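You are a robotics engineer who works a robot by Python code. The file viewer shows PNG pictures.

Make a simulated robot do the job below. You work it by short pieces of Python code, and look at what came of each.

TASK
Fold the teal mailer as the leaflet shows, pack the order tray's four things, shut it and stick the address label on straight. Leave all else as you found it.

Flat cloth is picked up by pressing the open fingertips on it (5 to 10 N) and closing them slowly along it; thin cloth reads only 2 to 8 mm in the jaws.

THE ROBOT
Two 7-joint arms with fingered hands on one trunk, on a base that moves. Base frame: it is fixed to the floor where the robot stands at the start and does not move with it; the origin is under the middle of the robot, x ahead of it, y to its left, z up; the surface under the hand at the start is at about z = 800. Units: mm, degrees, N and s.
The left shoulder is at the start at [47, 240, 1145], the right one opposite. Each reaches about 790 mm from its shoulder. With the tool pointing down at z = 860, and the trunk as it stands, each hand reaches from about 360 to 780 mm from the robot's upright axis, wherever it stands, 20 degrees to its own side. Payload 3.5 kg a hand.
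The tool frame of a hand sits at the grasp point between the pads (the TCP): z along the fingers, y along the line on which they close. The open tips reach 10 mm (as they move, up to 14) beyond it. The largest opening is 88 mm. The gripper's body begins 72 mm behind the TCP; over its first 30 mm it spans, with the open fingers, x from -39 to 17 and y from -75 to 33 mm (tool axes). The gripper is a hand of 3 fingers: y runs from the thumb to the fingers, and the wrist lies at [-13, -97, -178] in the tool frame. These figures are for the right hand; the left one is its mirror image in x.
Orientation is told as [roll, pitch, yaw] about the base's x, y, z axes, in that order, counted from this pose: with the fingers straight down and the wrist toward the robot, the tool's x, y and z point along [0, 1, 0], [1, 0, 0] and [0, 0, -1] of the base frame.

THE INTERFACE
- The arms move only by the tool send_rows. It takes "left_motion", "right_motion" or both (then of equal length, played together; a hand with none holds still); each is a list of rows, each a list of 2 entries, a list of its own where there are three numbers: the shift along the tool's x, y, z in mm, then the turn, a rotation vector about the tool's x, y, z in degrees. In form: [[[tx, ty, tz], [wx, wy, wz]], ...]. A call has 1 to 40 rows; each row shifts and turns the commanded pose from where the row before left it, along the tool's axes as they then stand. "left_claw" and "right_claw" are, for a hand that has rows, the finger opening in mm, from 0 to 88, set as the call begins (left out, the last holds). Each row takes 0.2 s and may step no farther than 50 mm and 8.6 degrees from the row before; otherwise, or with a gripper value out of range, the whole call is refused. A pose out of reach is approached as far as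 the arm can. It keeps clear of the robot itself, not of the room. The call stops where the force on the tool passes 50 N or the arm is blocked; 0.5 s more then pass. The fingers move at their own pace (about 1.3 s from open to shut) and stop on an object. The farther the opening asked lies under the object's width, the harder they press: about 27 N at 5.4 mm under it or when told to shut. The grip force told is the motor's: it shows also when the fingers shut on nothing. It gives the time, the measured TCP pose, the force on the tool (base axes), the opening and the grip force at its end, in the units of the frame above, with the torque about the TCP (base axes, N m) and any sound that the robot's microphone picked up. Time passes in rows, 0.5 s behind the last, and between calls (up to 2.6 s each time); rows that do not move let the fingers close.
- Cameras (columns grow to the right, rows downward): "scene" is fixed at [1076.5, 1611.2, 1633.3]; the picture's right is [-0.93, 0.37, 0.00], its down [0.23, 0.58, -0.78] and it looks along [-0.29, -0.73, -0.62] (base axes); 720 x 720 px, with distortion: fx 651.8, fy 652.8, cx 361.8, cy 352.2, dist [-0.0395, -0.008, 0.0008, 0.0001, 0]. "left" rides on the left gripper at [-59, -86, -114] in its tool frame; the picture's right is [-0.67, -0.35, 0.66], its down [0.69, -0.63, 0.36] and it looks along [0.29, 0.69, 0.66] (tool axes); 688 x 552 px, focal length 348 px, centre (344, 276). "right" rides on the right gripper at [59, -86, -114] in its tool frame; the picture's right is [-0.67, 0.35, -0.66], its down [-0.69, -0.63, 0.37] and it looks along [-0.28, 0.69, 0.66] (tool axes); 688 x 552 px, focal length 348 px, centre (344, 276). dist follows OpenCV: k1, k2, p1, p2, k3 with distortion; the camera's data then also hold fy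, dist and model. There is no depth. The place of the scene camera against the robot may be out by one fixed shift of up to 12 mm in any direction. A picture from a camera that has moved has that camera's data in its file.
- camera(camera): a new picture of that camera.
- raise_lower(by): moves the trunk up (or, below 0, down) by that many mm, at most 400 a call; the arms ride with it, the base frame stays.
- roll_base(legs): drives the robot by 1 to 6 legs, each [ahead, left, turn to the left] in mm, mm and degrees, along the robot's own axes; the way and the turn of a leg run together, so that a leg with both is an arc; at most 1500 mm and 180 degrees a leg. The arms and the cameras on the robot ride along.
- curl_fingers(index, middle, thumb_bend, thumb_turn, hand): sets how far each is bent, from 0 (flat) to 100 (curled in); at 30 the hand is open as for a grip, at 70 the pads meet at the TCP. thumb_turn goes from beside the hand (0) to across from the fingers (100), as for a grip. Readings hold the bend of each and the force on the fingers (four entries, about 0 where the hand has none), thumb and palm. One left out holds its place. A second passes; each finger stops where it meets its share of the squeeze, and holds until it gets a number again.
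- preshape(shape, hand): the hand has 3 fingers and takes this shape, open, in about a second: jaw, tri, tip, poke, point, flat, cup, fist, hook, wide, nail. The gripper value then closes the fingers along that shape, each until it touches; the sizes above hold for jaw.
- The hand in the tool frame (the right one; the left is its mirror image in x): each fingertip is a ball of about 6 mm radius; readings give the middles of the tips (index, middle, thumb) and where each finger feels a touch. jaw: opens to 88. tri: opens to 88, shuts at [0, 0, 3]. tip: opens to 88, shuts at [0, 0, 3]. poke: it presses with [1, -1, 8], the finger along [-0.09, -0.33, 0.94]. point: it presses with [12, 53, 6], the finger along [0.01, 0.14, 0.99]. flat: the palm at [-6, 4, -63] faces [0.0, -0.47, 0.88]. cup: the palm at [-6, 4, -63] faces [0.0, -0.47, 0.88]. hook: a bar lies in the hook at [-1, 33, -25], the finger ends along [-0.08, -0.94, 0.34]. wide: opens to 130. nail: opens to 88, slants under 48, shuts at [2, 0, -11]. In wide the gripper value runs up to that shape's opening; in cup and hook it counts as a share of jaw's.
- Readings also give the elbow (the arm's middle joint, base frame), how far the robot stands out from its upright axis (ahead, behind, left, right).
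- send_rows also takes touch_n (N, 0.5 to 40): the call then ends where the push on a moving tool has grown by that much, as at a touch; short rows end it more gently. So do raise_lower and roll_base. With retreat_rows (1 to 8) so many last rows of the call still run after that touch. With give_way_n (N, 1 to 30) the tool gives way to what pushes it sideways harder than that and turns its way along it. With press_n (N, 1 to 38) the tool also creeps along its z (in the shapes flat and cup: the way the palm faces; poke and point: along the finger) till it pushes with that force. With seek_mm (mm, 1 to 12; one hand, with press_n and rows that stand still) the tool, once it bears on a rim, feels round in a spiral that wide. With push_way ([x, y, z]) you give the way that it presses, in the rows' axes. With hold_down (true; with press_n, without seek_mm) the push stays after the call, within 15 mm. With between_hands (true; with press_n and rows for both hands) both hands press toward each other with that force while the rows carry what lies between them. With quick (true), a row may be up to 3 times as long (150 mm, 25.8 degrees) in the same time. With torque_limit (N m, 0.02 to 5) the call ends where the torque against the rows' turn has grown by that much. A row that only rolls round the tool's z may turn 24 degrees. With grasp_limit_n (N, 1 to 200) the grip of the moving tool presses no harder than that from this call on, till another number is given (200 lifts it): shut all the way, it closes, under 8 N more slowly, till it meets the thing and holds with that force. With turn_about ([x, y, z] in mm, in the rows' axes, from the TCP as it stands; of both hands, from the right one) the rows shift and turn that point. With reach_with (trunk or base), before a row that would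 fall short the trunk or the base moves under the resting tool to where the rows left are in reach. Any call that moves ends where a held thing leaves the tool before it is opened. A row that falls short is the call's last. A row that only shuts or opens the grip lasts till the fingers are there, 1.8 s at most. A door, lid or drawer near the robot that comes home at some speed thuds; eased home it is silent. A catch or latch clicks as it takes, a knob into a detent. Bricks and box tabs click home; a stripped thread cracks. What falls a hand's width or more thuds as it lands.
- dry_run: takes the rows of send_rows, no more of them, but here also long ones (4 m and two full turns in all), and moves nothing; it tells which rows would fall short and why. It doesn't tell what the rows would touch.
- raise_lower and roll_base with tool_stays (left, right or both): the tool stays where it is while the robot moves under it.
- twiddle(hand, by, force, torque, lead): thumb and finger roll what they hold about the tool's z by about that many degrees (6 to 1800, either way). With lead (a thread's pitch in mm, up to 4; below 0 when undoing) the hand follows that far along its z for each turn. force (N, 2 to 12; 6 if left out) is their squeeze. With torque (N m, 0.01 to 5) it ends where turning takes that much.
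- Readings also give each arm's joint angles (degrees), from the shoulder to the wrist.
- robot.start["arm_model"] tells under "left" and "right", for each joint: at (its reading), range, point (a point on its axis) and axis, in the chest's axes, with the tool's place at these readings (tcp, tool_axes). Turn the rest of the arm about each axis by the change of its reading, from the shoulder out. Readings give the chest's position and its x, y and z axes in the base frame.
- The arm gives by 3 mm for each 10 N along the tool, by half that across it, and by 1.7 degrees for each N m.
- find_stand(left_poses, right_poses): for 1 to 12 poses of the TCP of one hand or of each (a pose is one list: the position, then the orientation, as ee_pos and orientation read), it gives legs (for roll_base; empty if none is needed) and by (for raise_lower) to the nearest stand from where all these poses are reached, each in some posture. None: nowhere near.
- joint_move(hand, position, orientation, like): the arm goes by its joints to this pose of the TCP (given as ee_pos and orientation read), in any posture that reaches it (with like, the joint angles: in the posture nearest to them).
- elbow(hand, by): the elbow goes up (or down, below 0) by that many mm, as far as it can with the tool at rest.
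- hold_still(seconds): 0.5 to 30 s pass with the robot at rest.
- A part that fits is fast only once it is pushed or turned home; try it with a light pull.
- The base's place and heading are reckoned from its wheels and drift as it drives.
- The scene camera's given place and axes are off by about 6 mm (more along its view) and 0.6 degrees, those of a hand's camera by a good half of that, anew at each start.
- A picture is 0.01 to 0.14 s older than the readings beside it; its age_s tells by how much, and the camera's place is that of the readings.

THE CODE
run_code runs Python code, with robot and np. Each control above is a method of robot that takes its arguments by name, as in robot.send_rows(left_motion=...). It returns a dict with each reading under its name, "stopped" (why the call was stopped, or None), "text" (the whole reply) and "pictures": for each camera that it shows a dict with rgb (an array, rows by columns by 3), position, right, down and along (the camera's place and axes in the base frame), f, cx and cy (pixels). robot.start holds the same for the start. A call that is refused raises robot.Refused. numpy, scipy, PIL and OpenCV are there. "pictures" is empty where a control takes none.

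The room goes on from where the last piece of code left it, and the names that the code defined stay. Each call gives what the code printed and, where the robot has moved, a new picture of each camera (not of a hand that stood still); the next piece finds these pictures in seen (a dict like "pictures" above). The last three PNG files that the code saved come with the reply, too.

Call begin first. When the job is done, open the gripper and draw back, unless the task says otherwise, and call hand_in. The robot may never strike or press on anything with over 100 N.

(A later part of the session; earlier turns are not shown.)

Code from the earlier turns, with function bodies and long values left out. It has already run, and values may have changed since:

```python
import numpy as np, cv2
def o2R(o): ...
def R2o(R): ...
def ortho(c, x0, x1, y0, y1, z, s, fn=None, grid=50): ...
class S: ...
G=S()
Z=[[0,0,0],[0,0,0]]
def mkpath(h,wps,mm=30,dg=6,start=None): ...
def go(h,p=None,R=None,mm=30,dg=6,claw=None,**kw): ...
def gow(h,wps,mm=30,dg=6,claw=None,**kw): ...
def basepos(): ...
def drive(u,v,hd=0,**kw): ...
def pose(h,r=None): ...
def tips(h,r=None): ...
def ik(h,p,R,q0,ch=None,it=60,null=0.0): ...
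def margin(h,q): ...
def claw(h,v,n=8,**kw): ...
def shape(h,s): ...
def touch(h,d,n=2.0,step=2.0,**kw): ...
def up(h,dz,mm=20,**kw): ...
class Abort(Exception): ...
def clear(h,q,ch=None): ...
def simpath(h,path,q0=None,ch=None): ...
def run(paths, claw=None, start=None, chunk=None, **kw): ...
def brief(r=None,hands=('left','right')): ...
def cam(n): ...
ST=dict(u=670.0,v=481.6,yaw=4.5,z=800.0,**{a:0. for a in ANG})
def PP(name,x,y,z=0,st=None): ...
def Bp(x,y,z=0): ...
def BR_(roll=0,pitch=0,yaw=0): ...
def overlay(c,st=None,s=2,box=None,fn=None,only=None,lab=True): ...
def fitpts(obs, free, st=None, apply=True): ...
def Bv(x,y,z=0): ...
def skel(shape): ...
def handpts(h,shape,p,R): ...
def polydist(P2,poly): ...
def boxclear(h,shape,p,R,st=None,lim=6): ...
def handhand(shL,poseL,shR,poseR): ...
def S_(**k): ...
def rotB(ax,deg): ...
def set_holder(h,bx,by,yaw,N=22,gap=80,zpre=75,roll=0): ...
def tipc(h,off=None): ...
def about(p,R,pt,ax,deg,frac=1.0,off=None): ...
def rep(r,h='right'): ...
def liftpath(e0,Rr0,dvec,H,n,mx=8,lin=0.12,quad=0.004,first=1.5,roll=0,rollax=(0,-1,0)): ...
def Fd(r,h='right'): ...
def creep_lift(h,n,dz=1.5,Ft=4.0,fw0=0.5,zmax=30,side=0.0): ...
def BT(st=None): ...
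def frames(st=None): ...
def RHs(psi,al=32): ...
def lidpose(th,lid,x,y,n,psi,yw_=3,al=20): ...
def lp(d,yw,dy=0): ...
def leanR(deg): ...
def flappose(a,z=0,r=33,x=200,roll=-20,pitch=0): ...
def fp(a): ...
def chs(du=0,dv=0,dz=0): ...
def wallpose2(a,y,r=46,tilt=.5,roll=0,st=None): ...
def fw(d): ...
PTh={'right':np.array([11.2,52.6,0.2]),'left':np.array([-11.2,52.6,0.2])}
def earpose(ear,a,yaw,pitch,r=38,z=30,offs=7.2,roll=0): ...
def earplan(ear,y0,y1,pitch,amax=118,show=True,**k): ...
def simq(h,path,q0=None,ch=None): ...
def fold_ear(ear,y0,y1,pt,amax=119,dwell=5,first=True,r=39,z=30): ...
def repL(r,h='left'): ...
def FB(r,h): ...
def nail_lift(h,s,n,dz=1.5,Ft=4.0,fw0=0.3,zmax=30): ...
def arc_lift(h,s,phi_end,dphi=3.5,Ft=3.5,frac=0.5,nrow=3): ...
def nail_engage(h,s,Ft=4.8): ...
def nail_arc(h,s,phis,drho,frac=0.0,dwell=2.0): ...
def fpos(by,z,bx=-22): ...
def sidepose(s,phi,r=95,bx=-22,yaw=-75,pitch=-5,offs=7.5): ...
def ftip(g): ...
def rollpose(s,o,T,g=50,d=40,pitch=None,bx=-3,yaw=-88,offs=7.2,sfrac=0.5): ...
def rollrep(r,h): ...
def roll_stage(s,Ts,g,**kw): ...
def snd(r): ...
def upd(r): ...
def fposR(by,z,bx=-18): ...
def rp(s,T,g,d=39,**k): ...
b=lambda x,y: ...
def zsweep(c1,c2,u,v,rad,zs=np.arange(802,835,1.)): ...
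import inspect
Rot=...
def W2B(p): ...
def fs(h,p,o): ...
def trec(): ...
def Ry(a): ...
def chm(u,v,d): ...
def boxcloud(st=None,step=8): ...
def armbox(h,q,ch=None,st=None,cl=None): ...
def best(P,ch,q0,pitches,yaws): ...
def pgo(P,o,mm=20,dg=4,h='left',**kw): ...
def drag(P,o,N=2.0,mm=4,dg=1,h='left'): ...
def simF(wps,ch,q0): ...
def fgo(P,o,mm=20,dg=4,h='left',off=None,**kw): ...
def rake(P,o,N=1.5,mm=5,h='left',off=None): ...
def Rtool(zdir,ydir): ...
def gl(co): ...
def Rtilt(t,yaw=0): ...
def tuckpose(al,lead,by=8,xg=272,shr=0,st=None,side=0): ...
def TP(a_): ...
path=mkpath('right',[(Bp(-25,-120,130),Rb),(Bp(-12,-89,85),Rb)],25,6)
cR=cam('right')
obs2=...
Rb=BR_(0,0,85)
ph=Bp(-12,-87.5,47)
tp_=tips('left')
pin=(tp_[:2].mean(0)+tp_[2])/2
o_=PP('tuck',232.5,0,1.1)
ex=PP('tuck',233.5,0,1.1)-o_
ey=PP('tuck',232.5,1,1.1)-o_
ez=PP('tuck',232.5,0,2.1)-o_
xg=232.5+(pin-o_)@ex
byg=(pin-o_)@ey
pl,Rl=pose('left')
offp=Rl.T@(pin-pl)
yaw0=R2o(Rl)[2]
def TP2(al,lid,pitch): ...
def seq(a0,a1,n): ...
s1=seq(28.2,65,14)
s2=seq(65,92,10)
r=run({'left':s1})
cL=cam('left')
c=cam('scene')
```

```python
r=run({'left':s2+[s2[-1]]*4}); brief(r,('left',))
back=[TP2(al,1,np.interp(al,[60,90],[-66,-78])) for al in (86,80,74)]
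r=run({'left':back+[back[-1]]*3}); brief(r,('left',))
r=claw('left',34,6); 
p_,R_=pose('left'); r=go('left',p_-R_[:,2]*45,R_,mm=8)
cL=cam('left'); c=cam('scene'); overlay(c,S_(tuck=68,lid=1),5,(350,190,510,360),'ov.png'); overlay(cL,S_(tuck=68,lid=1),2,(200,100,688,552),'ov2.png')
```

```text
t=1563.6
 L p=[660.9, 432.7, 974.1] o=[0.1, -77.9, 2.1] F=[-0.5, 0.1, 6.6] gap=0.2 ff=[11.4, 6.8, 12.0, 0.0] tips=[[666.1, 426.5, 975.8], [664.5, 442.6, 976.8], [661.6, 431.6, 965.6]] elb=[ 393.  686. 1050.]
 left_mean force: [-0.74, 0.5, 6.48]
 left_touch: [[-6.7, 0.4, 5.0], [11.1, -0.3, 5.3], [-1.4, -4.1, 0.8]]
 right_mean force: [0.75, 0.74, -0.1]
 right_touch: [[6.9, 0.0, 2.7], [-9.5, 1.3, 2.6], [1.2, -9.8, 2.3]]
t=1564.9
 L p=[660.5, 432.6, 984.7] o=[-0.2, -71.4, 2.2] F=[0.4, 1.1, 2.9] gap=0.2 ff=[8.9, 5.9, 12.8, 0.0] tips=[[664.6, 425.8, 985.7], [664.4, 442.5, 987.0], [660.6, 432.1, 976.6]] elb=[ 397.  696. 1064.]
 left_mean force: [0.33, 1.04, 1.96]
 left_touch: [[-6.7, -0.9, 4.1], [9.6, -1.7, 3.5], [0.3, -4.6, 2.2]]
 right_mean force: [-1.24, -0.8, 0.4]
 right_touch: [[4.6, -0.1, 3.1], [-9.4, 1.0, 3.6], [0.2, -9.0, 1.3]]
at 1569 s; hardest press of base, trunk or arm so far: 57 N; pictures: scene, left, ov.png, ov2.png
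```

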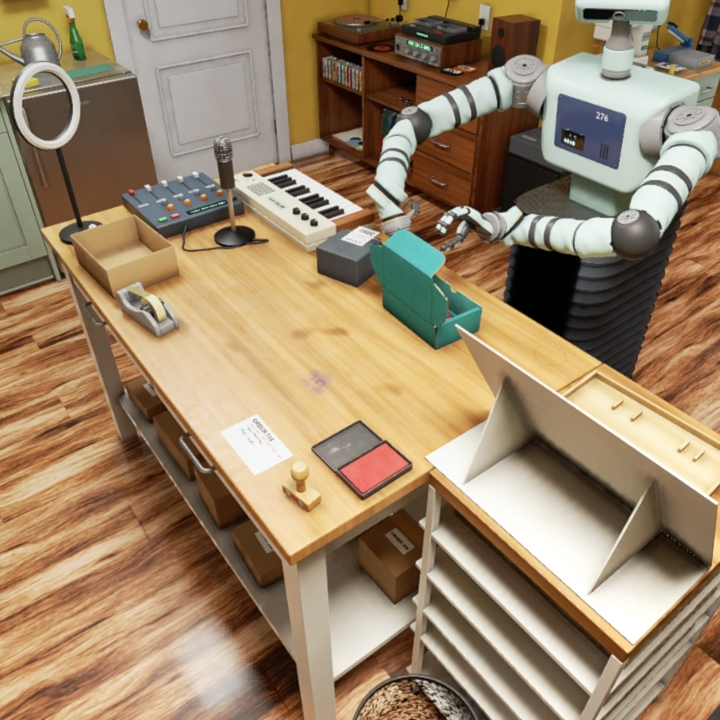

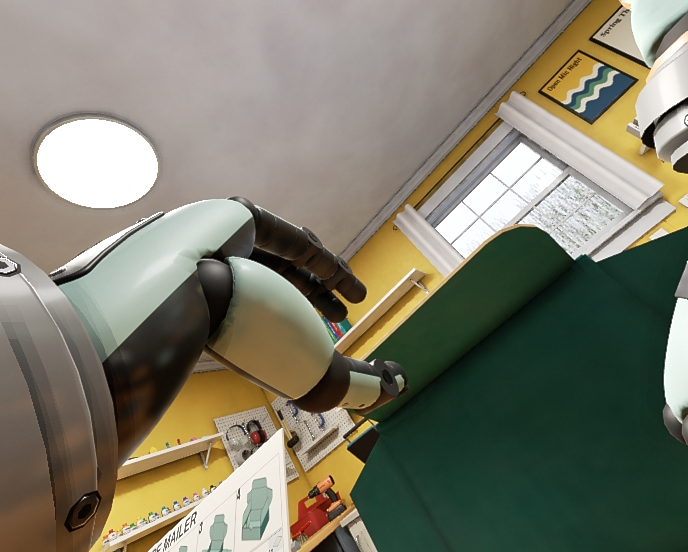

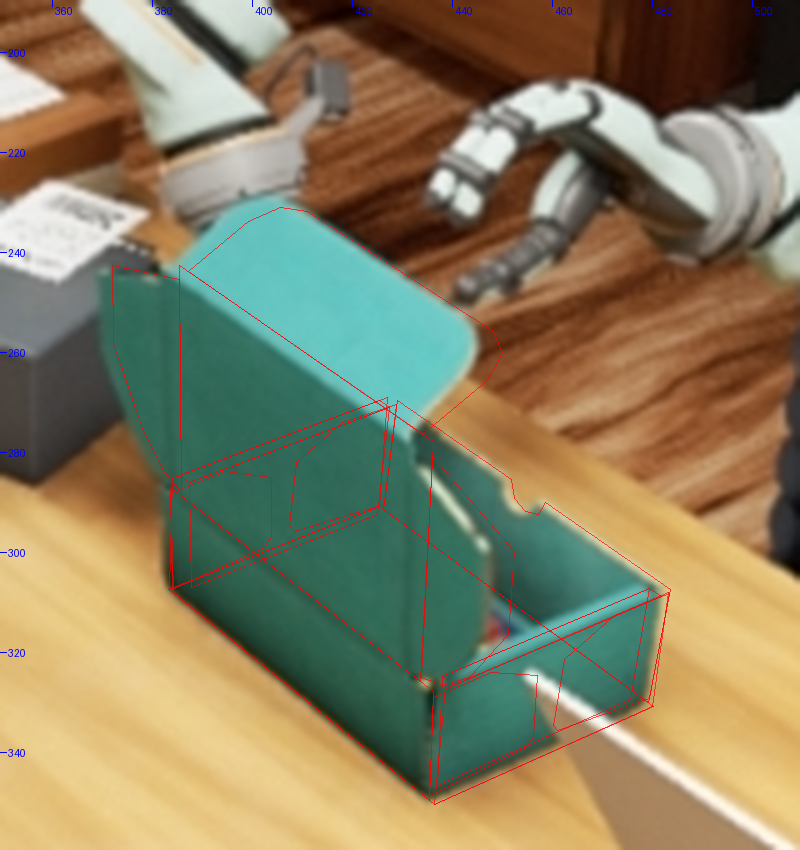

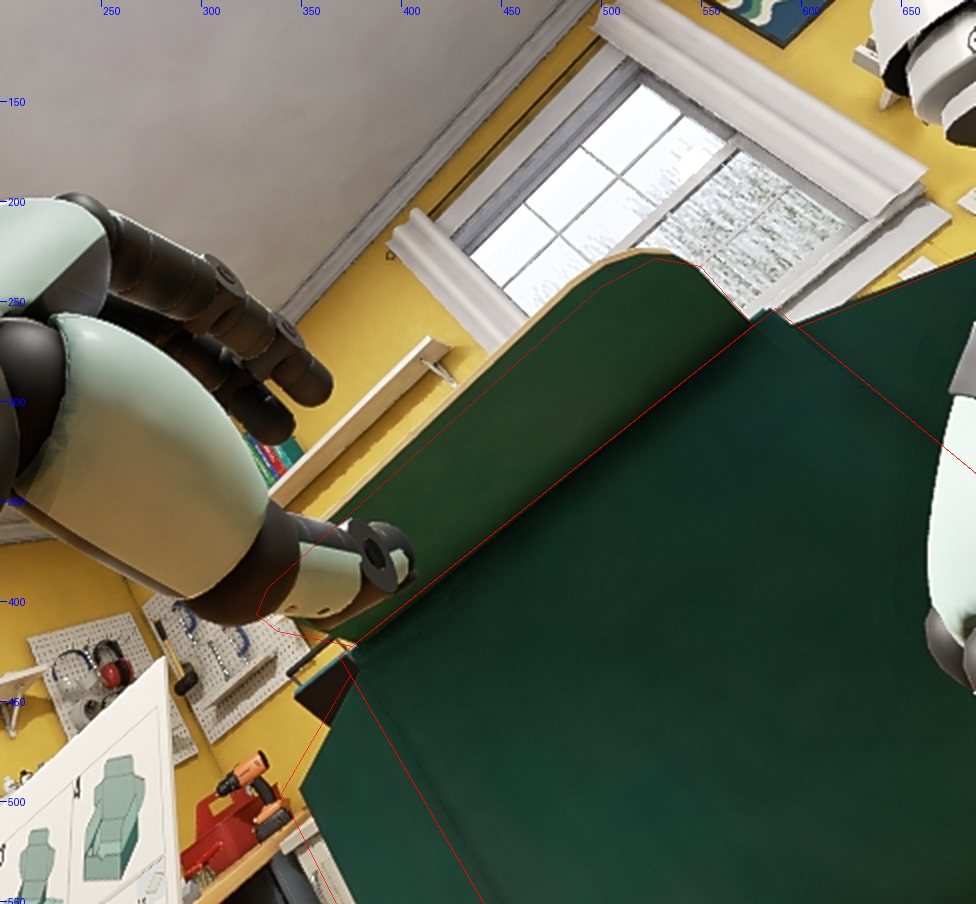

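```python
r=claw('right',32,5); r=up('right',55,mm=10)
r=gow('left',[(np.array([560,520,1010.]),o2R([0,-50,-10])),(np.array([580,620,1000.]),o2R([0,-15,-45]))],mm=25)
r=go('right',Bp(-35,-150,150),BR_(0,-10,40),mm=25,claw=52)
cL=cam('left'); cR=cam('right')
ST.update(tuck=67,lid=-3); overlay(cL,ST,3,(300,0,688,330),'ov.png'); overlay(cR,ST,2,(0,0,450,450),'ov2.png')
```

```text
at 1581 s; hardest press of base, trunk or arm so far: 57 N; pictures: scene, right, left, ov.png, ov2.png
```

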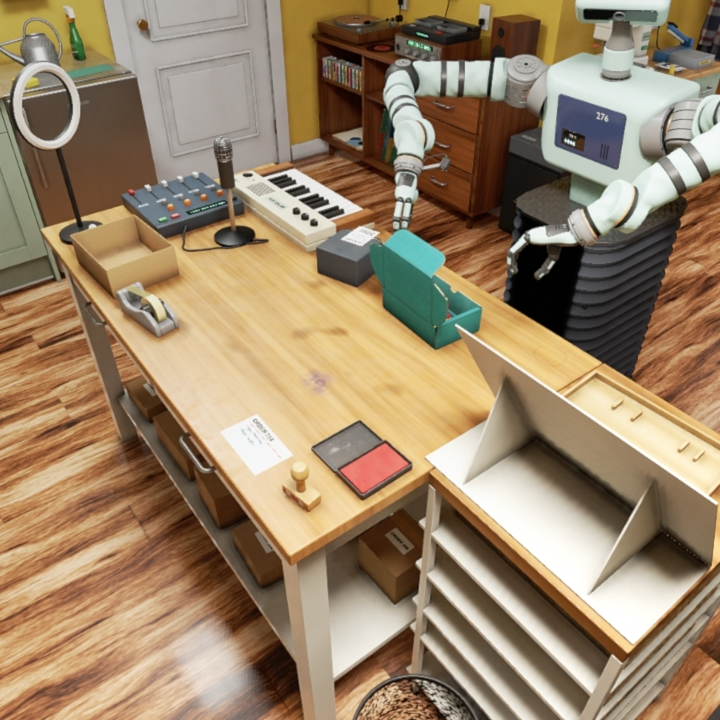

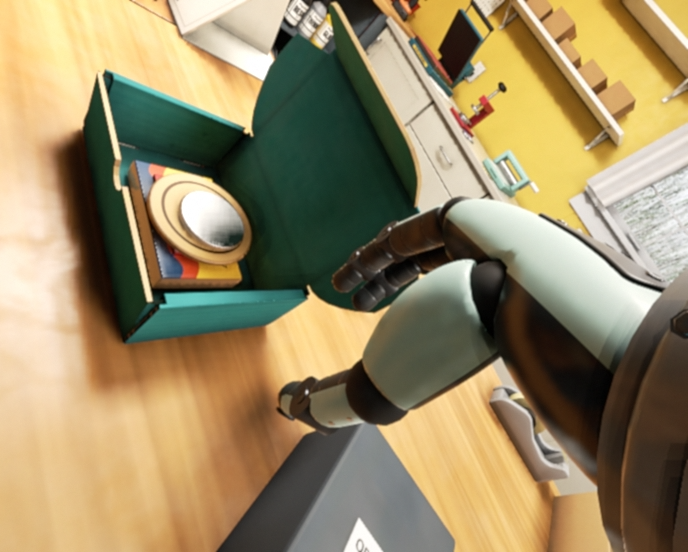

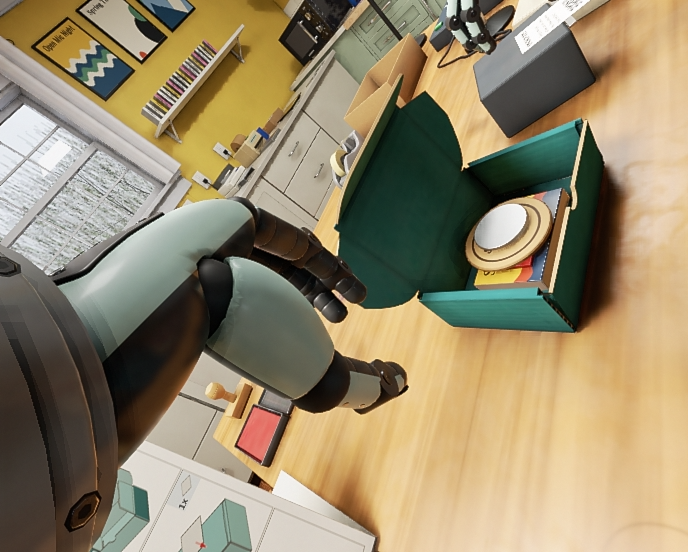

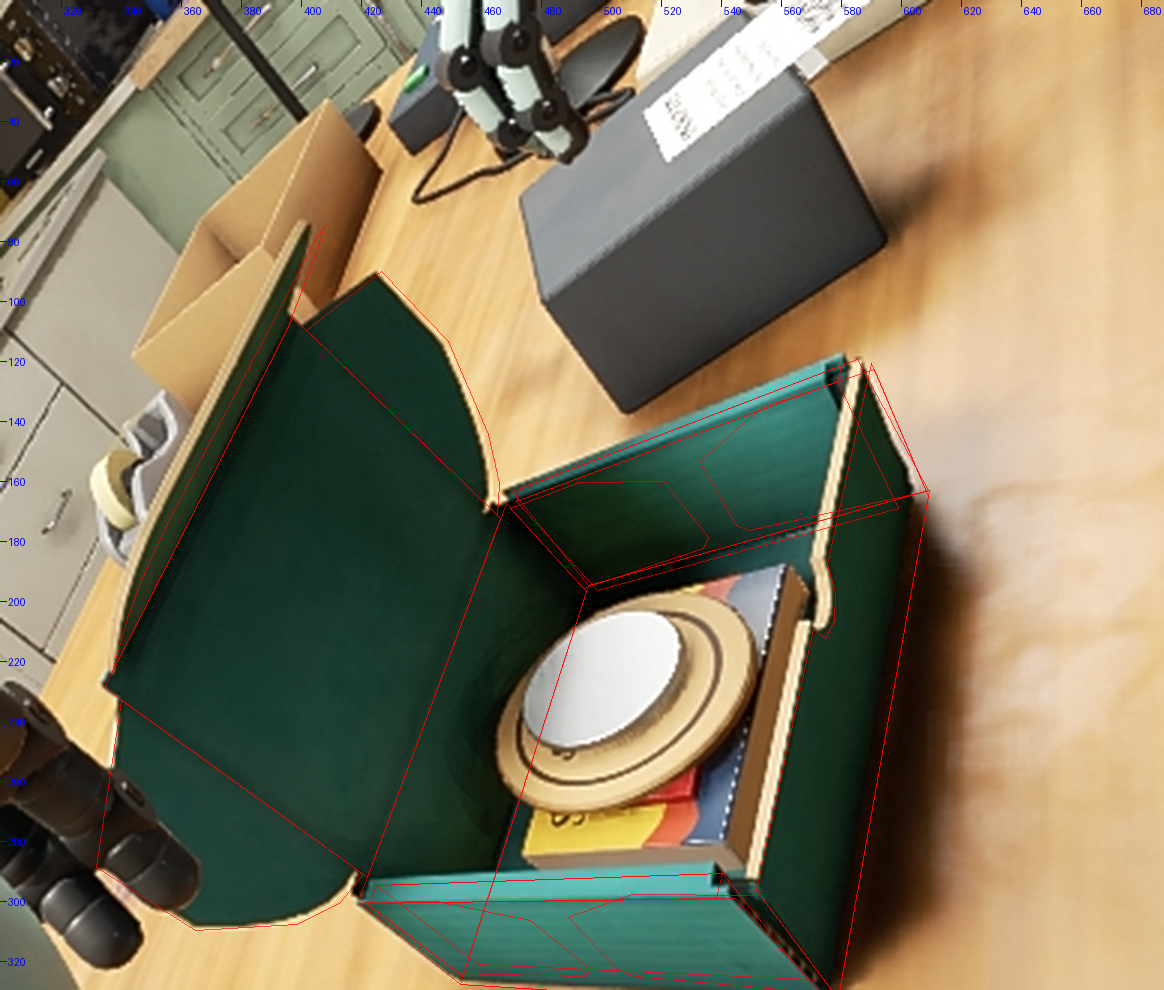

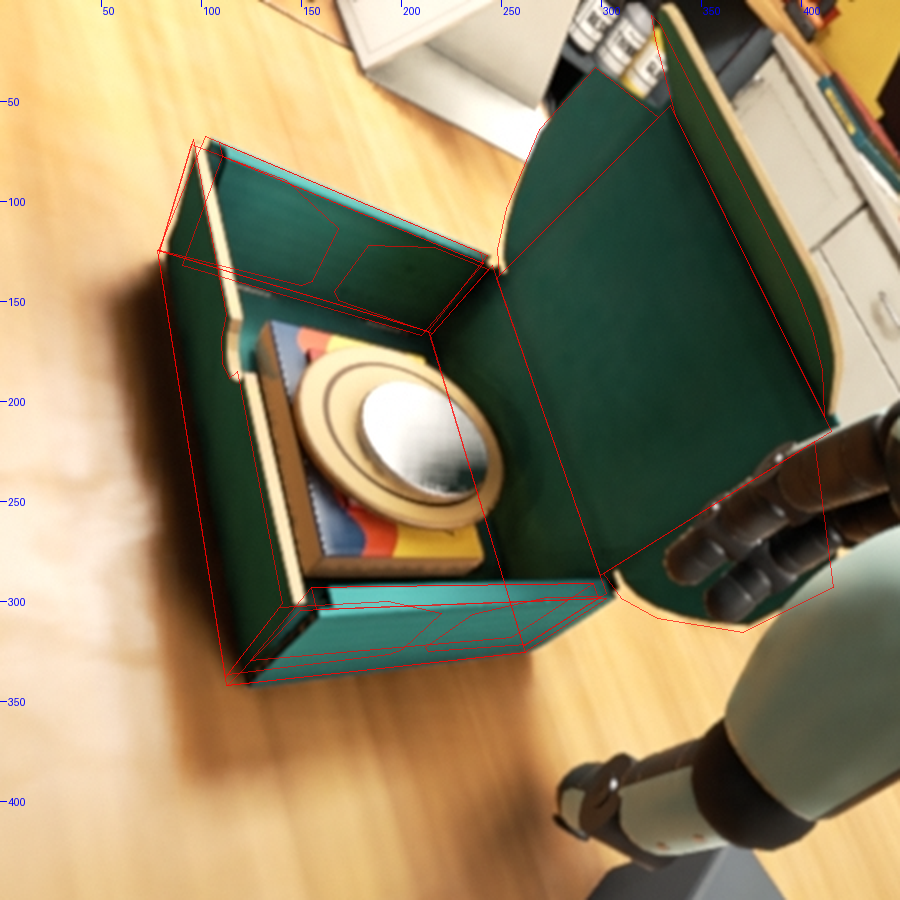

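```python
ST.update(u=634.2,v=426,yaw=-3,tuck=63,lid=-3); cl=boxcloud()
def dfpose(h,a,lid,yaw,pitch,roll,r=60,d=41,zo=-5.5,st=None):
    sg=1 if h=='left' else -1; k='dL' if sg>0 else 'dR'
    st=dict(st or ST); st[k]=a; st['lid']=lid
    P=PP(k,117.5+r,sg*(82.7+d),zo,st); R=BR_(sg*roll,pitch,sg*yaw)
    return P-R@PTh[h],R,st
b_=basepos(); ch=chs(150-b_[0],430-b_[1],0)
for a_,lid_,cands in ((0,-3,[(-100,-10,10),(-100,-10,-10),(-110,-15,-12),(-115,-10,-8)]),(40,4,[(-90,-15,-8),(-100,-15,-8),(-80,-15,0)]),(100,0,[(-70,-20,0),(-80,-20,0),(-60,-25,0)])):
    for yw,pi,ro in cands:
        p_,R_,st_=dfpose('left',a_,lid_,yw,pi,ro)
        q,e1,e2=ik('left',p_,R_,np.array([85,50,-80,80,110,-55,-20.]),ch,it=150)
        print(a_,(yw,pi,ro),round(e1,1),round(margin('left',q)),clear('left',q,ch),armbox('left',q,ch,st_),boxclear('left','point',p_,R_,st_,7))
for ro in (0,-8,8):
    Rh=BR_(ro,0,0); print(ro,boxclear('right','jaw52',Bp(-12,-69,11),Rh,ST,8),(Rh@np.array([0,0,-100.])).round())
```

```text
0 (-100, -10, 10) 0.0 13 (58, 'flange', 'leaflet') (62, 'palm') idxM-dL:-5o idxD-dL:-4o idxP-dL:-1o
0 (-100, -10, -10) 2.0 2 (13, 'wrist', 'leaflet') (63, 'palm') idxD-dL:-1o idxM-dL:1o idxP-dL:5o
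0 (-110, -15, -12) 44.6 2 (16, 'wrist', 'leaflet') (49, 'palm') idxD-dL:-1o idxM-dL:2o
0 (-115, -10, -8) 37.5 2 (27, 'wrist', 'leaflet') (48, 'palm') idxD-dL:-1o idxM-dL:1o idxP-dL:7o
40 (-90, -15, -8) 0.1 4 (62, 'wrist', 'leaflet') (73, 'palm') idxD-dL:-1o idxM-dL:4o
40 (-100, -15, -8) 0.1 2 (35, 'wrist', 'leaflet') (75, 'palm') idxD-dL:-1o idxM-dL:5o
40 (-80, -15, 0) 0.0 19 (99, 'flange', 'leaflet') (69, 'palm') idxD-dL:-1o idxM-dL:2o
100 (-70, -20, 0) 0.0 35 (138, 'flange', 'leaflet') (80, 'palm') idxD-dL:-1o idxM-dL:6o
100 (-80, -20, 0) 0.0 21 (117, 'flange', 'leaflet') (78, 'palm') idxD-dL:-1o idxM-dL:6o
100 (-60, -25, 0) 0.0 37 (137, 'flange', 'table') (82, 'palm') idxD-dL:-1o idxM-dL:7o
0 midD-base:1i idxD-base:2i thD-base:3i thM-F:7i thB-F:8i midP-eBR:4i midM-eBR:5i midD-eBR:6i midP-oR:7i midM-oR:8i midP-sR:1o midP-iR:0o midM-iR:1o midD-iR:2o midD-table:3 [  0.   0. 100.]
-8 idxD-base:1i thD-base:3i midD-base:3i thM-F:7i thB-F:8i midD-eBR:6i midM-eBR:7i midP-sR:7i midD-iR:2o midM-iR:3o midP-iR:5o idxD-table:3 [ 1. 14. 99.]
8 midD-base:0i thD-base:3i idxD-base:3i thM-F:7i thB-F:8i thB-eFR:7i midP-eBR:-1i midM-eBR:0i midD-eBR:4i midP-oR:0i midM-oR:3i midD-oR:7i midP-sR:-6o thB-sR:3o thM-sR:5i midP-iR:-6o midM-iR:-4o midD-iR:0o thB-iR:3o thM-iR:5o thD-iR:8o midD-table:2 [ -1. -14.  99.]
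at 1581 s; hardest press of base, trunk or arm so far: 57 N; pictures: none, as the robot has not moved
```

```python
import re
def bc(h,sh,p,R,st,lim=10,skip=('idxD-dL','idxD-dR')):
    s_=boxclear(h,sh,p,R,st,lim); m_=lim
    for t_ in s_.split():
        k_,v_=t_.split(':')
        if k_ in skip: continue
        m_=min(m_,float(v_[:-1]) if v_[-1] in 'io' else float(v_))
    return m_
for a_,lid_ in ((0,-3),(25,6),(50,4),(100,0)):
    out=[]
    for yw in (-50,-65,-80,-90):
        for pi in (-5,-15,-25):
            for ro in (0,-8,-16,-24):
                p_,R_,st_=dfpose('left',a_,lid_,yw,pi,ro)
                m_=bc('left','point',p_,R_,st_)
                if m_<1.5: continue
                q,e1,e2=ik('left',p_,R_,np.array([85,50,-80,80,100,-55,-10.]),ch,it=80)
                if e1>1: continue
                mg=margin('left',q); cr=clear('left',q,ch)[0]
                out.append((round(min(mg/15,cr/45,m_/2.5),2),(yw,pi,ro),round(mg),cr,m_))
    out.sort(reverse=True); print(a_,out[:5])
```

```text
0 [(np.float64(0.15), (-80, -15, -24), 2, 11, 2.0), (np.float64(0.13), (-80, -5, -24), 2, 24, 3.0), (-0.09, (-80, -25, -24), 2, -4, 2.0)]
25 [(1.6, (-50, -5, -24), 25, 113, 4.0), (np.float64(1.34), (-50, -15, -24), 20, 107, 4.0), (1.2, (-65, -5, -16), 20, 100, 3.0), (np.float64(1.01), (-65, -15, -16), 15, 90, 3.0), (np.float64(0.92), (-50, -25, -24), 14, 98, 3.0)]
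50 [(np.float64(1.83), (-50, -5, -24), 27, 126, 5.0), (1.6, (-50, -5, -16), 41, 143, 4.0), (1.6, (-50, -15, -16), 37, 136, 4.0), (1.6, (-50, -25, -16), 28, 119, 4.0), (np.float64(1.52), (-50, -15, -24), 23, 120, 6.0)]
100 [(np.float64(2.65), (-65, -25, 0), 40, 137, 7.0), (np.float64(2.61), (-50, -25, -16), 39, 128, 8.0), (2.4, (-50, -15, -16), 39, 153, 6.0), (np.float64(2.27), (-50, -25, -8), 34, 134, 7.0), (np.float64(2.03), (-50, -15, -24), 30, 138, 7.0)]
at 1581 s; hardest press of base, trunk or arm so far: 57 N; pictures: none, as the robot has not moved
```

```python
def dfpath(h,ori,alist,lidf,r=57,d=40):
    out=[]
    for a_ in alist:
        for zo in np.arange(-5.5,-20,-1):
            p_,R_,st_=dfpose(h,a_,lidf(a_),*ori,r=r,d=d,zo=zo)
            s_=boxclear(h,'point',p_,R_,st_,4)
            if bc(h,'point',p_,R_,st_,4,skip=())>=-1: break
        out.append((p_,R_,st_,zo,s_))
    return out
lidf=lambda a: np.interp(a,[0,25,70,100],[-3,6,1,0])
for ori in ((-70,-30,-8),(-75,-35,0),(-65,-35,-12)):
    print(ori); q=np.array([85,50,-80,80,100,-55,-10.])
    for a_,(p_,R_,st_,zo,s_) in zip((0,15,30,60,100),dfpath('left',ori,(0,15,30,60,100),lidf)):
        q,e1,e2=ik('left',p_,R_,q,ch,it=100)
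        print('  ',a_,zo,s_,round(e1,1),round(margin('left',q)),clear('left',q,ch),armbox('left',q,ch,st_),q.round())
```

```text
(-70, -30, -8)
   0 -8.5 idxM-dL:-1o idxD-dL:-0o 0.0 7 (51, 'flange', 'leaflet') (71, 'palm') [ 55.  52. -51.  69. 157. -64. -61.]
   15 -5.5 idxD-dL:-1o idxM-dL:-0o 0.0 8 (67, 'flange', 'leaflet') (72, 'palm') [ 53.  55. -51.  75. 156. -61. -61.]
   30 -5.5 idxD-dL:-1o idxM-dL:3o 0.0 9 (78, 'flange', 'leaflet') (74, 'palm') [ 51.  56. -51.  80. 155. -58. -61.]
   60 -5.5 idxD-dL:-1o 0.0 12 (92, 'flange', 'leaflet') (80, 'palm') [ 50.  58. -51.  85. 152. -54. -60.]
   100 -5.5 idxD-dL:-1o 0.0 15 (106, 'flange', 'leaflet') (86, 'palm') [ 51.  57. -53.  88. 149. -49. -58.]
(-75, -35, 0)
   0 -9.5 idxM-dL:-1o idxD-dL:-1o 0.1 7 (47, 'flange', 'leaflet') (73, 'palm') [ 52.  50. -46.  68. 157. -64. -70.]
   15 -5.5 idxM-dL:-1o idxD-dL:-1o 0.0 8 (64, 'flange', 'leaflet') (74, 'palm') [ 49.  53. -46.  75. 156. -61. -70.]
   30 -5.5 idxD-dL:-1o idxM-dL:2o 0.0 9 (75, 'flange', 'leaflet') (76, 'palm') [ 47.  54. -45.  79. 155. -58. -70.]
   60 -5.5 idxD-dL:-1o 0.0 11 (89, 'flange', 'leaflet') (82, 'palm') [ 45.  55. -46.  84. 153. -54. -70.]
   100 -5.5 idxD-dL:-1o 0.0 15 (102, 'flange', 'leaflet') (89, 'palm') [ 46.  55. -48.  88. 149. -48. -68.]
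(-65, -35, -12)
   0 -8.5 idxM-dL:-1o idxD-dL:-0o 0.0 4 (48, 'flange', 'leaflet') (73, 'palm') [ 51.  50. -47.  68. 160. -63. -63.]
   15 -5.5 idxD-dL:-1o idxM-dL:-0o 0.0 5 (65, 'flange', 'leaflet') (75, 'palm') [ 48.  53. -47.  75. 159. -60. -63.]
   30 -5.5 idxD-dL:-1o idxM-dL:3o 0.0 6 (76, 'flange', 'leaflet') (77, 'palm') [ 46.  55. -47.  79. 158. -57. -63.]
   60 -5.5 idxD-dL:-1o 0.0 9 (89, 'flange', 'leaflet') (83, 'palm') [ 45.  56. -47.  84. 155. -53. -62.]
   100 -5.5 idxD-dL:-1o 0.0 12 (96, 'fore', 'tray') (90, 'palm') [ 46.  55. -49.  88. 152. -48. -61.]
at 1581 s; hardest press of base, trunk or arm so far: 57 N; pictures: none, as the robot has not moved
```

```python
r=drive(145,485,tool_stays='both'); brief(r)
r=shape('left','point')
Rh=BR_(-8,0,0)
path=mkpath('right',[(Bp(-12,-68,90),Rh)],25,6); print(simpath('right',path))
r=run({'right':path},claw={'right':50})
cR=cam('right'); overlay(cR,ST,2,(0,100,500,552),'ov2.png'); ortho(cR,560,710,320,540,818,4,'o1.png',grid=20)
```

```text
base [1.45890620e+02 4.88270608e+02 2.00000000e-01] None
t=1584.2
 L p=[573.3, 617.3, 999.1] o=[0.0, -15.2, -45.0] F=[-0.1, -0.2, -0.5] gap=35.2 ff=[0.0, 0.0, 0.1, 0.0] tips=[[585.5, 598.4, 1001.8], [596.4, 608.3, 1002.6], [557.1, 633.6, 991.1]] elb=[ 377.  934. 1315.]
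 R p=[585.9, 277.1, 950.1] o=[-0.0, -10.0, 37.0] F=[0.3, -0.1, 0.1] gap=50.4 ff=[0.0, 0.0, 0.0, 0.1] tips=[[608.7, 300.7, 951.3], [618.3, 288.6, 951.8], [561.0, 257.5, 943.1]] elb=[ 324.  -31. 1196.]
{'clear': (139, 'flange', 'printer'), 'err': 0.1, 'margin': 11, 'elbow_z': 1115, 'q': array([  76.,   51.,  -78.,  119.,   73., -108.,  123.])}
at 1589 s; hardest press of base, trunk or arm so far: 57 N; pictures: scene, right, left, ov2.png, o1.png
```

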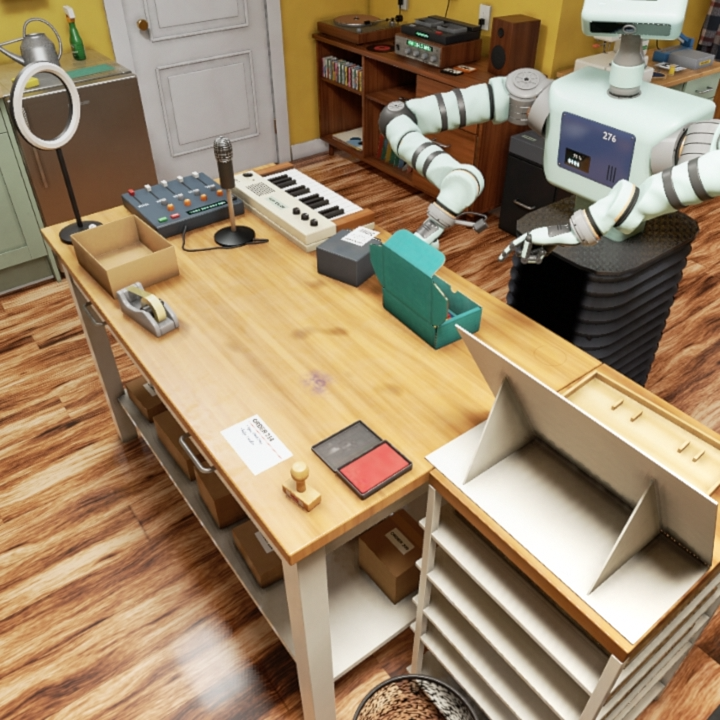

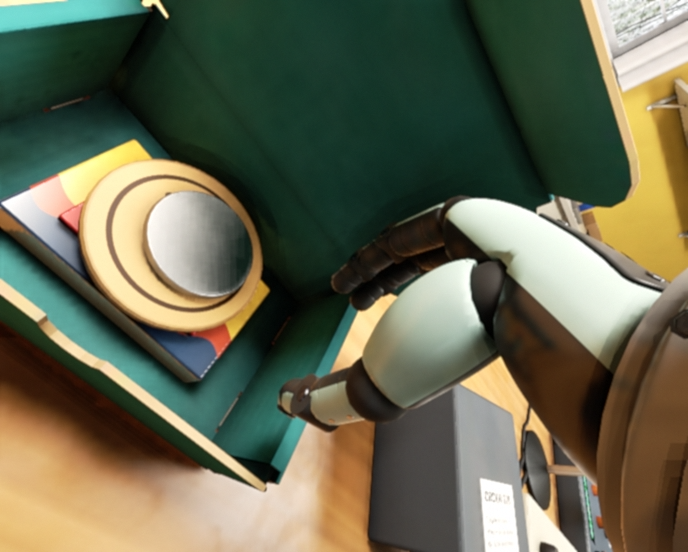

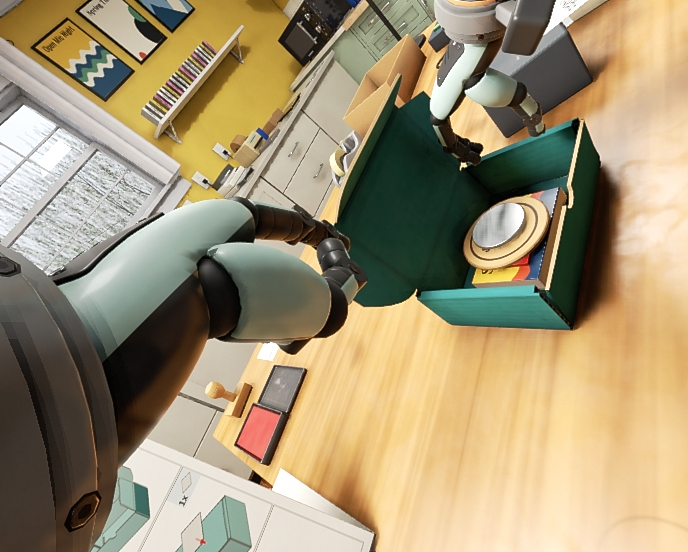

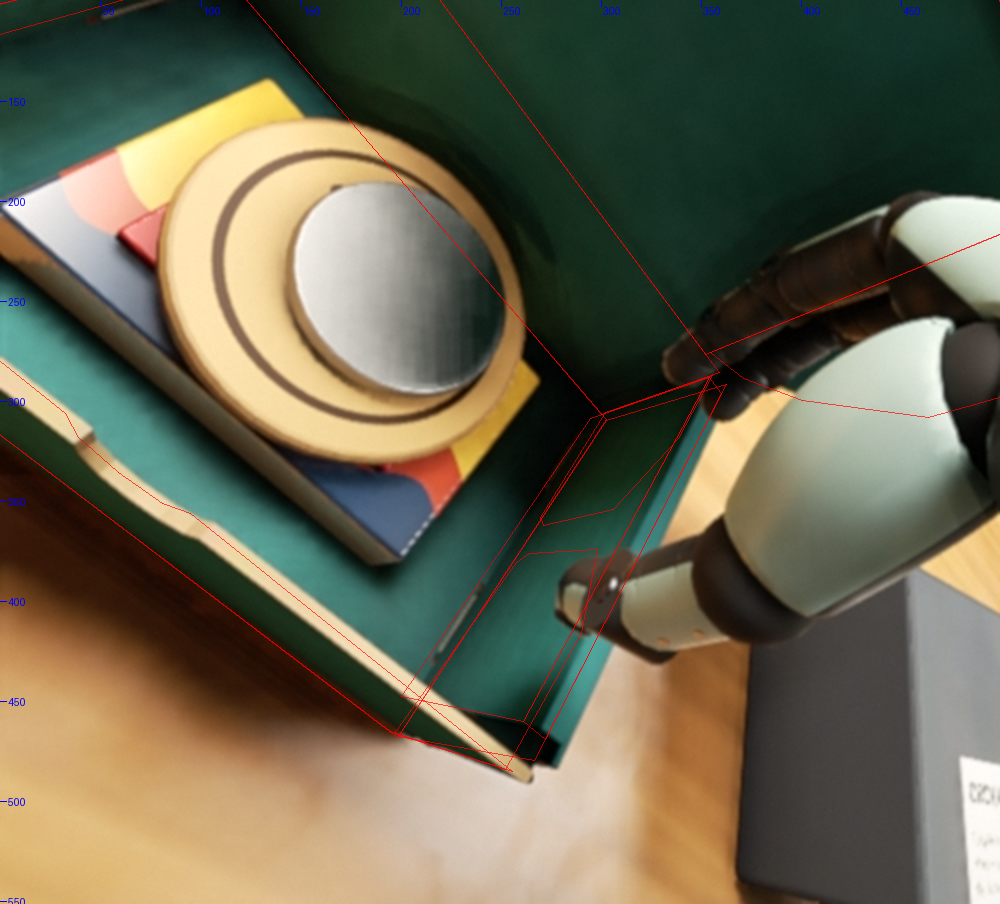

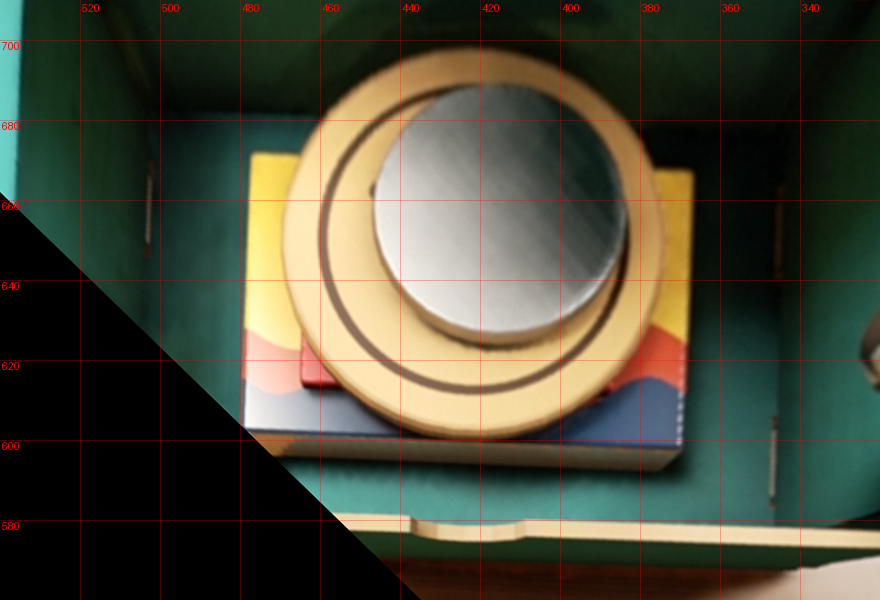

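```python
ST.update(v=424.5); cl=boxcloud()
r=go('right',np.array([620,356.5,820.]),Rh,mm=8,touch_n=3); brief(r,('right',))
r=touch('right',[0,0,-14],3,1.5); brief(r,('right',))
p_,R_=pose('right')
r=upd(robot.send_rows(right_motion=[Z]*8,press_n=15,hold_down=True,push_way=[float(x) for x in R_.T@np.array([0,0,-1.])])); brief(r,('right',))
ori=(-65,-30,-8)
DP=dfpath('left',ori,np.arange(0,101,4),lidf)
p_,R_=DP[0][:2]
pre=[(np.array([640,625,1000.]),BR_(-4,-25,-60)),(p_+Bv(16,30,25),R_),(p_+Bv(12,0,0),R_)]
path=mkpath('left',pre,20,5)
print(simpath('left',path+[d[:2] for d in DP]))
print([boxclear('left','point',pp,RR,ST,6) for pp,RR in path if boxclear('left','point',pp,RR,ST,6)])
```

```text
t=1591.7
 R p=[618.2, 358.2, 822.9] o=[-8.0, 0.4, -3.2] F=[0.0, 0.4, -0.3] gap=49.7 ff=[0.1, 0.1, 0.0, 0.0] tips=[[648.7, 360.8, 817.8], [648.6, 347.0, 820.3], [587.8, 359.2, 820.1]] elb=[ 459.  103. 1077.]
t=1593.9 STOP stopped in row 9 (right hand): the force on the tool changed by as much as was asked; the comma
 R p=[618.6, 357.3, 813.6] o=[-8.0, 0.4, -3.1] F=[0.5, -0.4, 0.5] gap=49.0 ff=[0.5, 0.1, 0.1, 0.0] tips=[[649.4, 360.2, 809.9], [649.0, 346.1, 811.0], [588.2, 358.2, 810.8]] elb=[ 457.  104. 1072.]
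 right_touch: [[11.4, 35.4, -7.9], None, None]
t=1596.0
 R p=[617.6, 356.8, 812.8] o=[-7.8, -0.7, -3.3] F=[-2.7, -2.8, 16.0] gap=48.9 ff=[16.6, 0.0, 0.1, 0.0] tips=[[647.2, 359.7, 808.8], [648.0, 345.5, 810.7], [586.0, 358.3, 809.9]] elb=[ 459.  105. 1071.]
 left_mean force: [0.0, -0.11, -0.02]
 right_mean force: [-1.33, -2.29, 14.4]
 right_still pressing with: 15
 right_touch: [[8.1, 32.2, 10.1], None, None]
{'clear': (52, 'flange', 'leaflet'), 'err': 0.1, 'margin': 12, 'elbow_z': 1133, 'q': array([ 80.,  57., -96.,  92.,   7.,  25.,  65.])}
[]
at 1596 s; hardest press of base, trunk or arm so far: 57 N; pictures: scene, right
```

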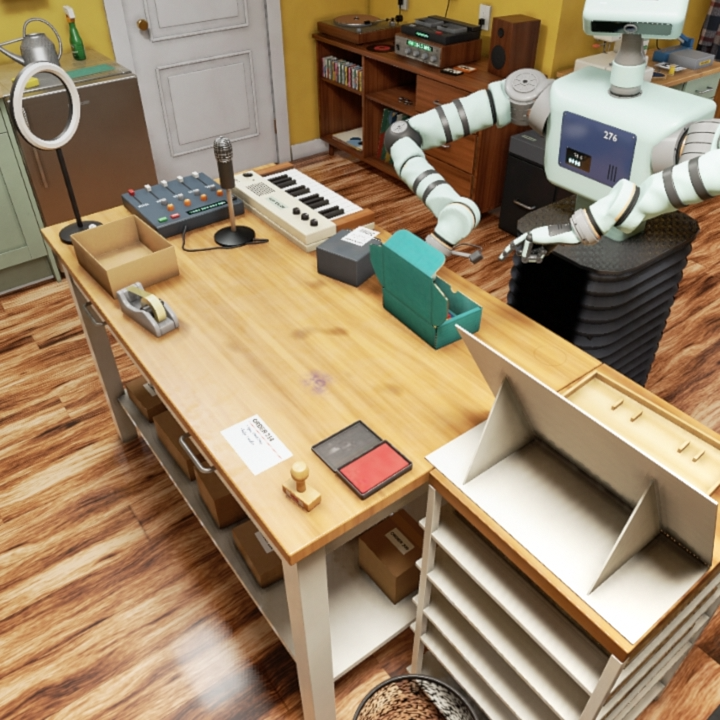

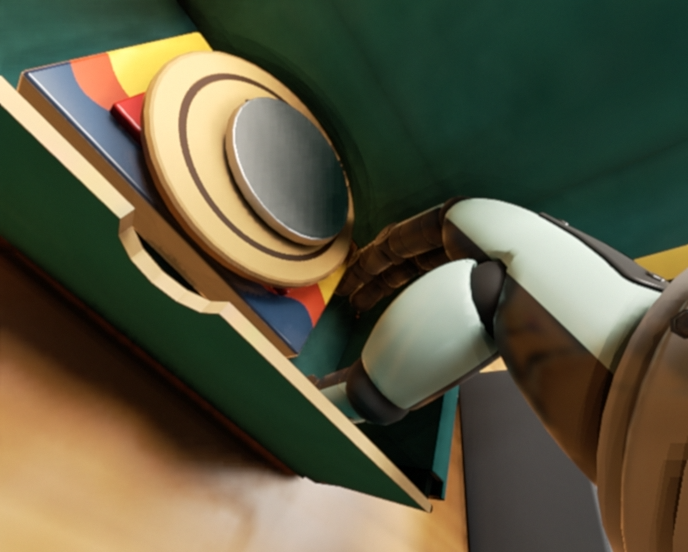

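```python
def share(h,N=15,it=6):
    for k in range(it):
        ff=G.last[h+'_finger forces']; f_=ff[0]+ff[1]; t_=ff[4]; e=(f_-t_)/max(f_+t_,1)
        print(h,ff)
        if abs(e)<0.35: break
        p_,R_=pose(h); s_=1 if (R_@Rot.from_rotvec([0.01,0,0]).as_matrix()@np.array([0,-30,0.]))[2]<(R_@np.array([0,-30,0.]))[2] else -1
        w=float(s_*np.clip(e,-1,1)*0.45)
        upd(robot.send_rows(**{h+'_motion':[[[0,0,0],[w,0,0]]]*3+[Z]*3},press_n=N,hold_down=True,push_way=[float(x) for x in R_.T@np.array([0,0,-1.])]))
share('right')
r=run({'left':path}); brief(r)
cL=cam('left'); c=cam('scene'); overlay(c,ST,5,(350,190,510,360),'ov.png'); overlay(cL,ST,2,(200,0,688,400),'ov2.png')
```

```text
right [16.6, 0.0, 0.0, 0.0, 0.1, 0.0]
right [6.6, 0.0, 0.0, 0.0, 7.6, 0.0]
t=1598.5 STOP stopped in row 2 (right hand): the held thing left the tool; the commanded pose is now the meas
 L p=[577.3, 618.0, 1000.2] o=[-0.2, -15.4, -45.6] F=[0.6, 0.6, 0.8] gap=0.0 ff=[0.0, 0.0, 0.0, 0.0] tips=[[603.7, 573.4, 1014.4], [569.8, 636.7, 1044.9], [579.1, 595.1, 1028.0]] elb=[ 374.  936. 1315.]
 R p=[620.2, 358.2, 813.7] o=[-7.6, -1.0, -3.0] F=[5.0, 0.1, 15.9] gap=48.5 ff=[2.1, 0.0, 14.0, 0.0] tips=[[652.1, 361.5, 810.2], [649.7, 345.4, 810.8], [593.4, 358.1, 811.6]] elb=[ 457.  105. 1066.]
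 right_still pressing with: 15
 right_touch: [[8.0, 33.1, 10.3], None, [2.3, -30.3, 8.8]]
Traceback (most recent call last):
  File "code257", line 10, in <module>
    r=run({'left':path}); brief(r)
Abort: stopped in row 2 (right hand): the held thing left the tool; the commanded pose is now the measured one
at 1598 s; hardest press of base, trunk or arm so far: 57 N; pictures: scene, left
```

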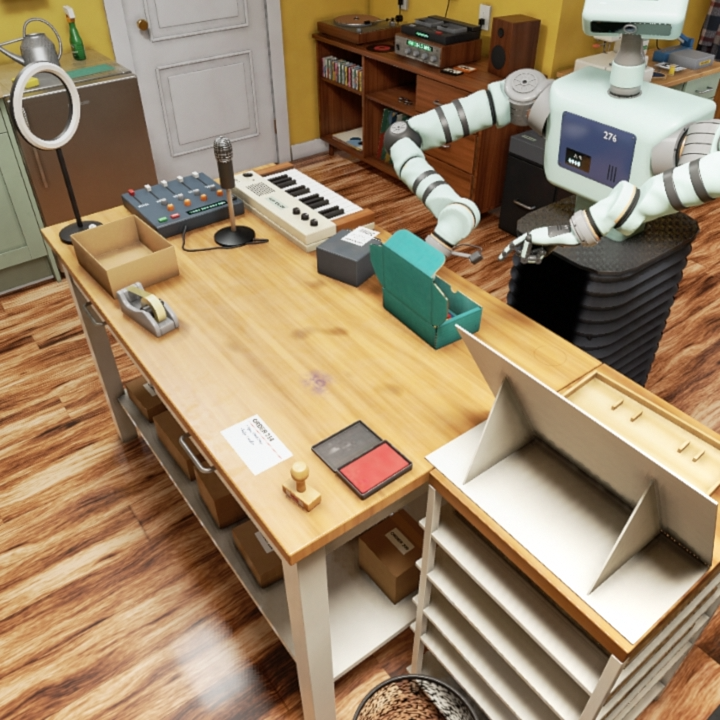

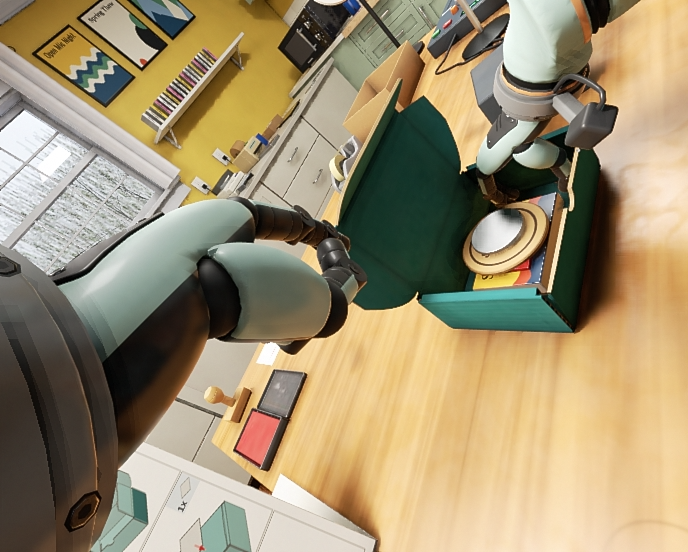

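```python
share('right')
def runr(paths,tries=3,**kw):
    for k in range(tries):
        try: return run(paths,**kw)
        except Abort as e:
            m_=re.search(r'row (\d+).*held thing left',str(e))
            if not m_: raise
            n_=max(int(m_.group(1))-1,0); paths={h:p[n_:] for h,p in paths.items()}; print('spurious stop, resuming')
    raise Abort('repeated')
path=mkpath('left',pre,20,5)
r=runr({'left':path}); brief(r)
cL=cam('left'); c=cam('scene'); overlay(c,ST,5,(350,190,510,360),'ov.png'); overlay(cL,ST,2,(200,0,688,400),'ov2.png')
```

```text
right [2.1, 0.0, 0.1, 0.0, 14.0, 0.0]
right [9.6, 0.0, 0.0, 0.1, 6.9, 0.0]
t=1605.2
 L p=[726.6, 589.8, 886.0] o=[-7.7, -29.8, -68.1] F=[0.7, 0.3, -0.2] gap=0.0 ff=[0.0, 0.1, 0.0, 0.0] tips=[[731.9, 544.0, 913.7], [729.0, 621.3, 923.4], [719.2, 576.8, 918.9]] elb=[ 472.  872. 1139.]
 R p=[619.5, 357.9, 813.5] o=[-7.4, -0.9, -3.1] F=[-3.1, 0.8, 14.2] gap=51.8 ff=[11.1, 0.0, 3.4, 0.1] tips=[[650.6, 361.1, 810.0], [649.0, 345.0, 810.5], [584.5, 359.4, 810.7]] elb=[ 456.  103. 1067.]
 right_still pressing with: 15
 right_touch: [[7.8, 33.4, 10.4], None, [3.7, -39.1, 9.4]]
at 1605 s; hardest press of base, trunk or arm so far: 57 N; pictures: scene, right, left, ov.png, ov2.png
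```

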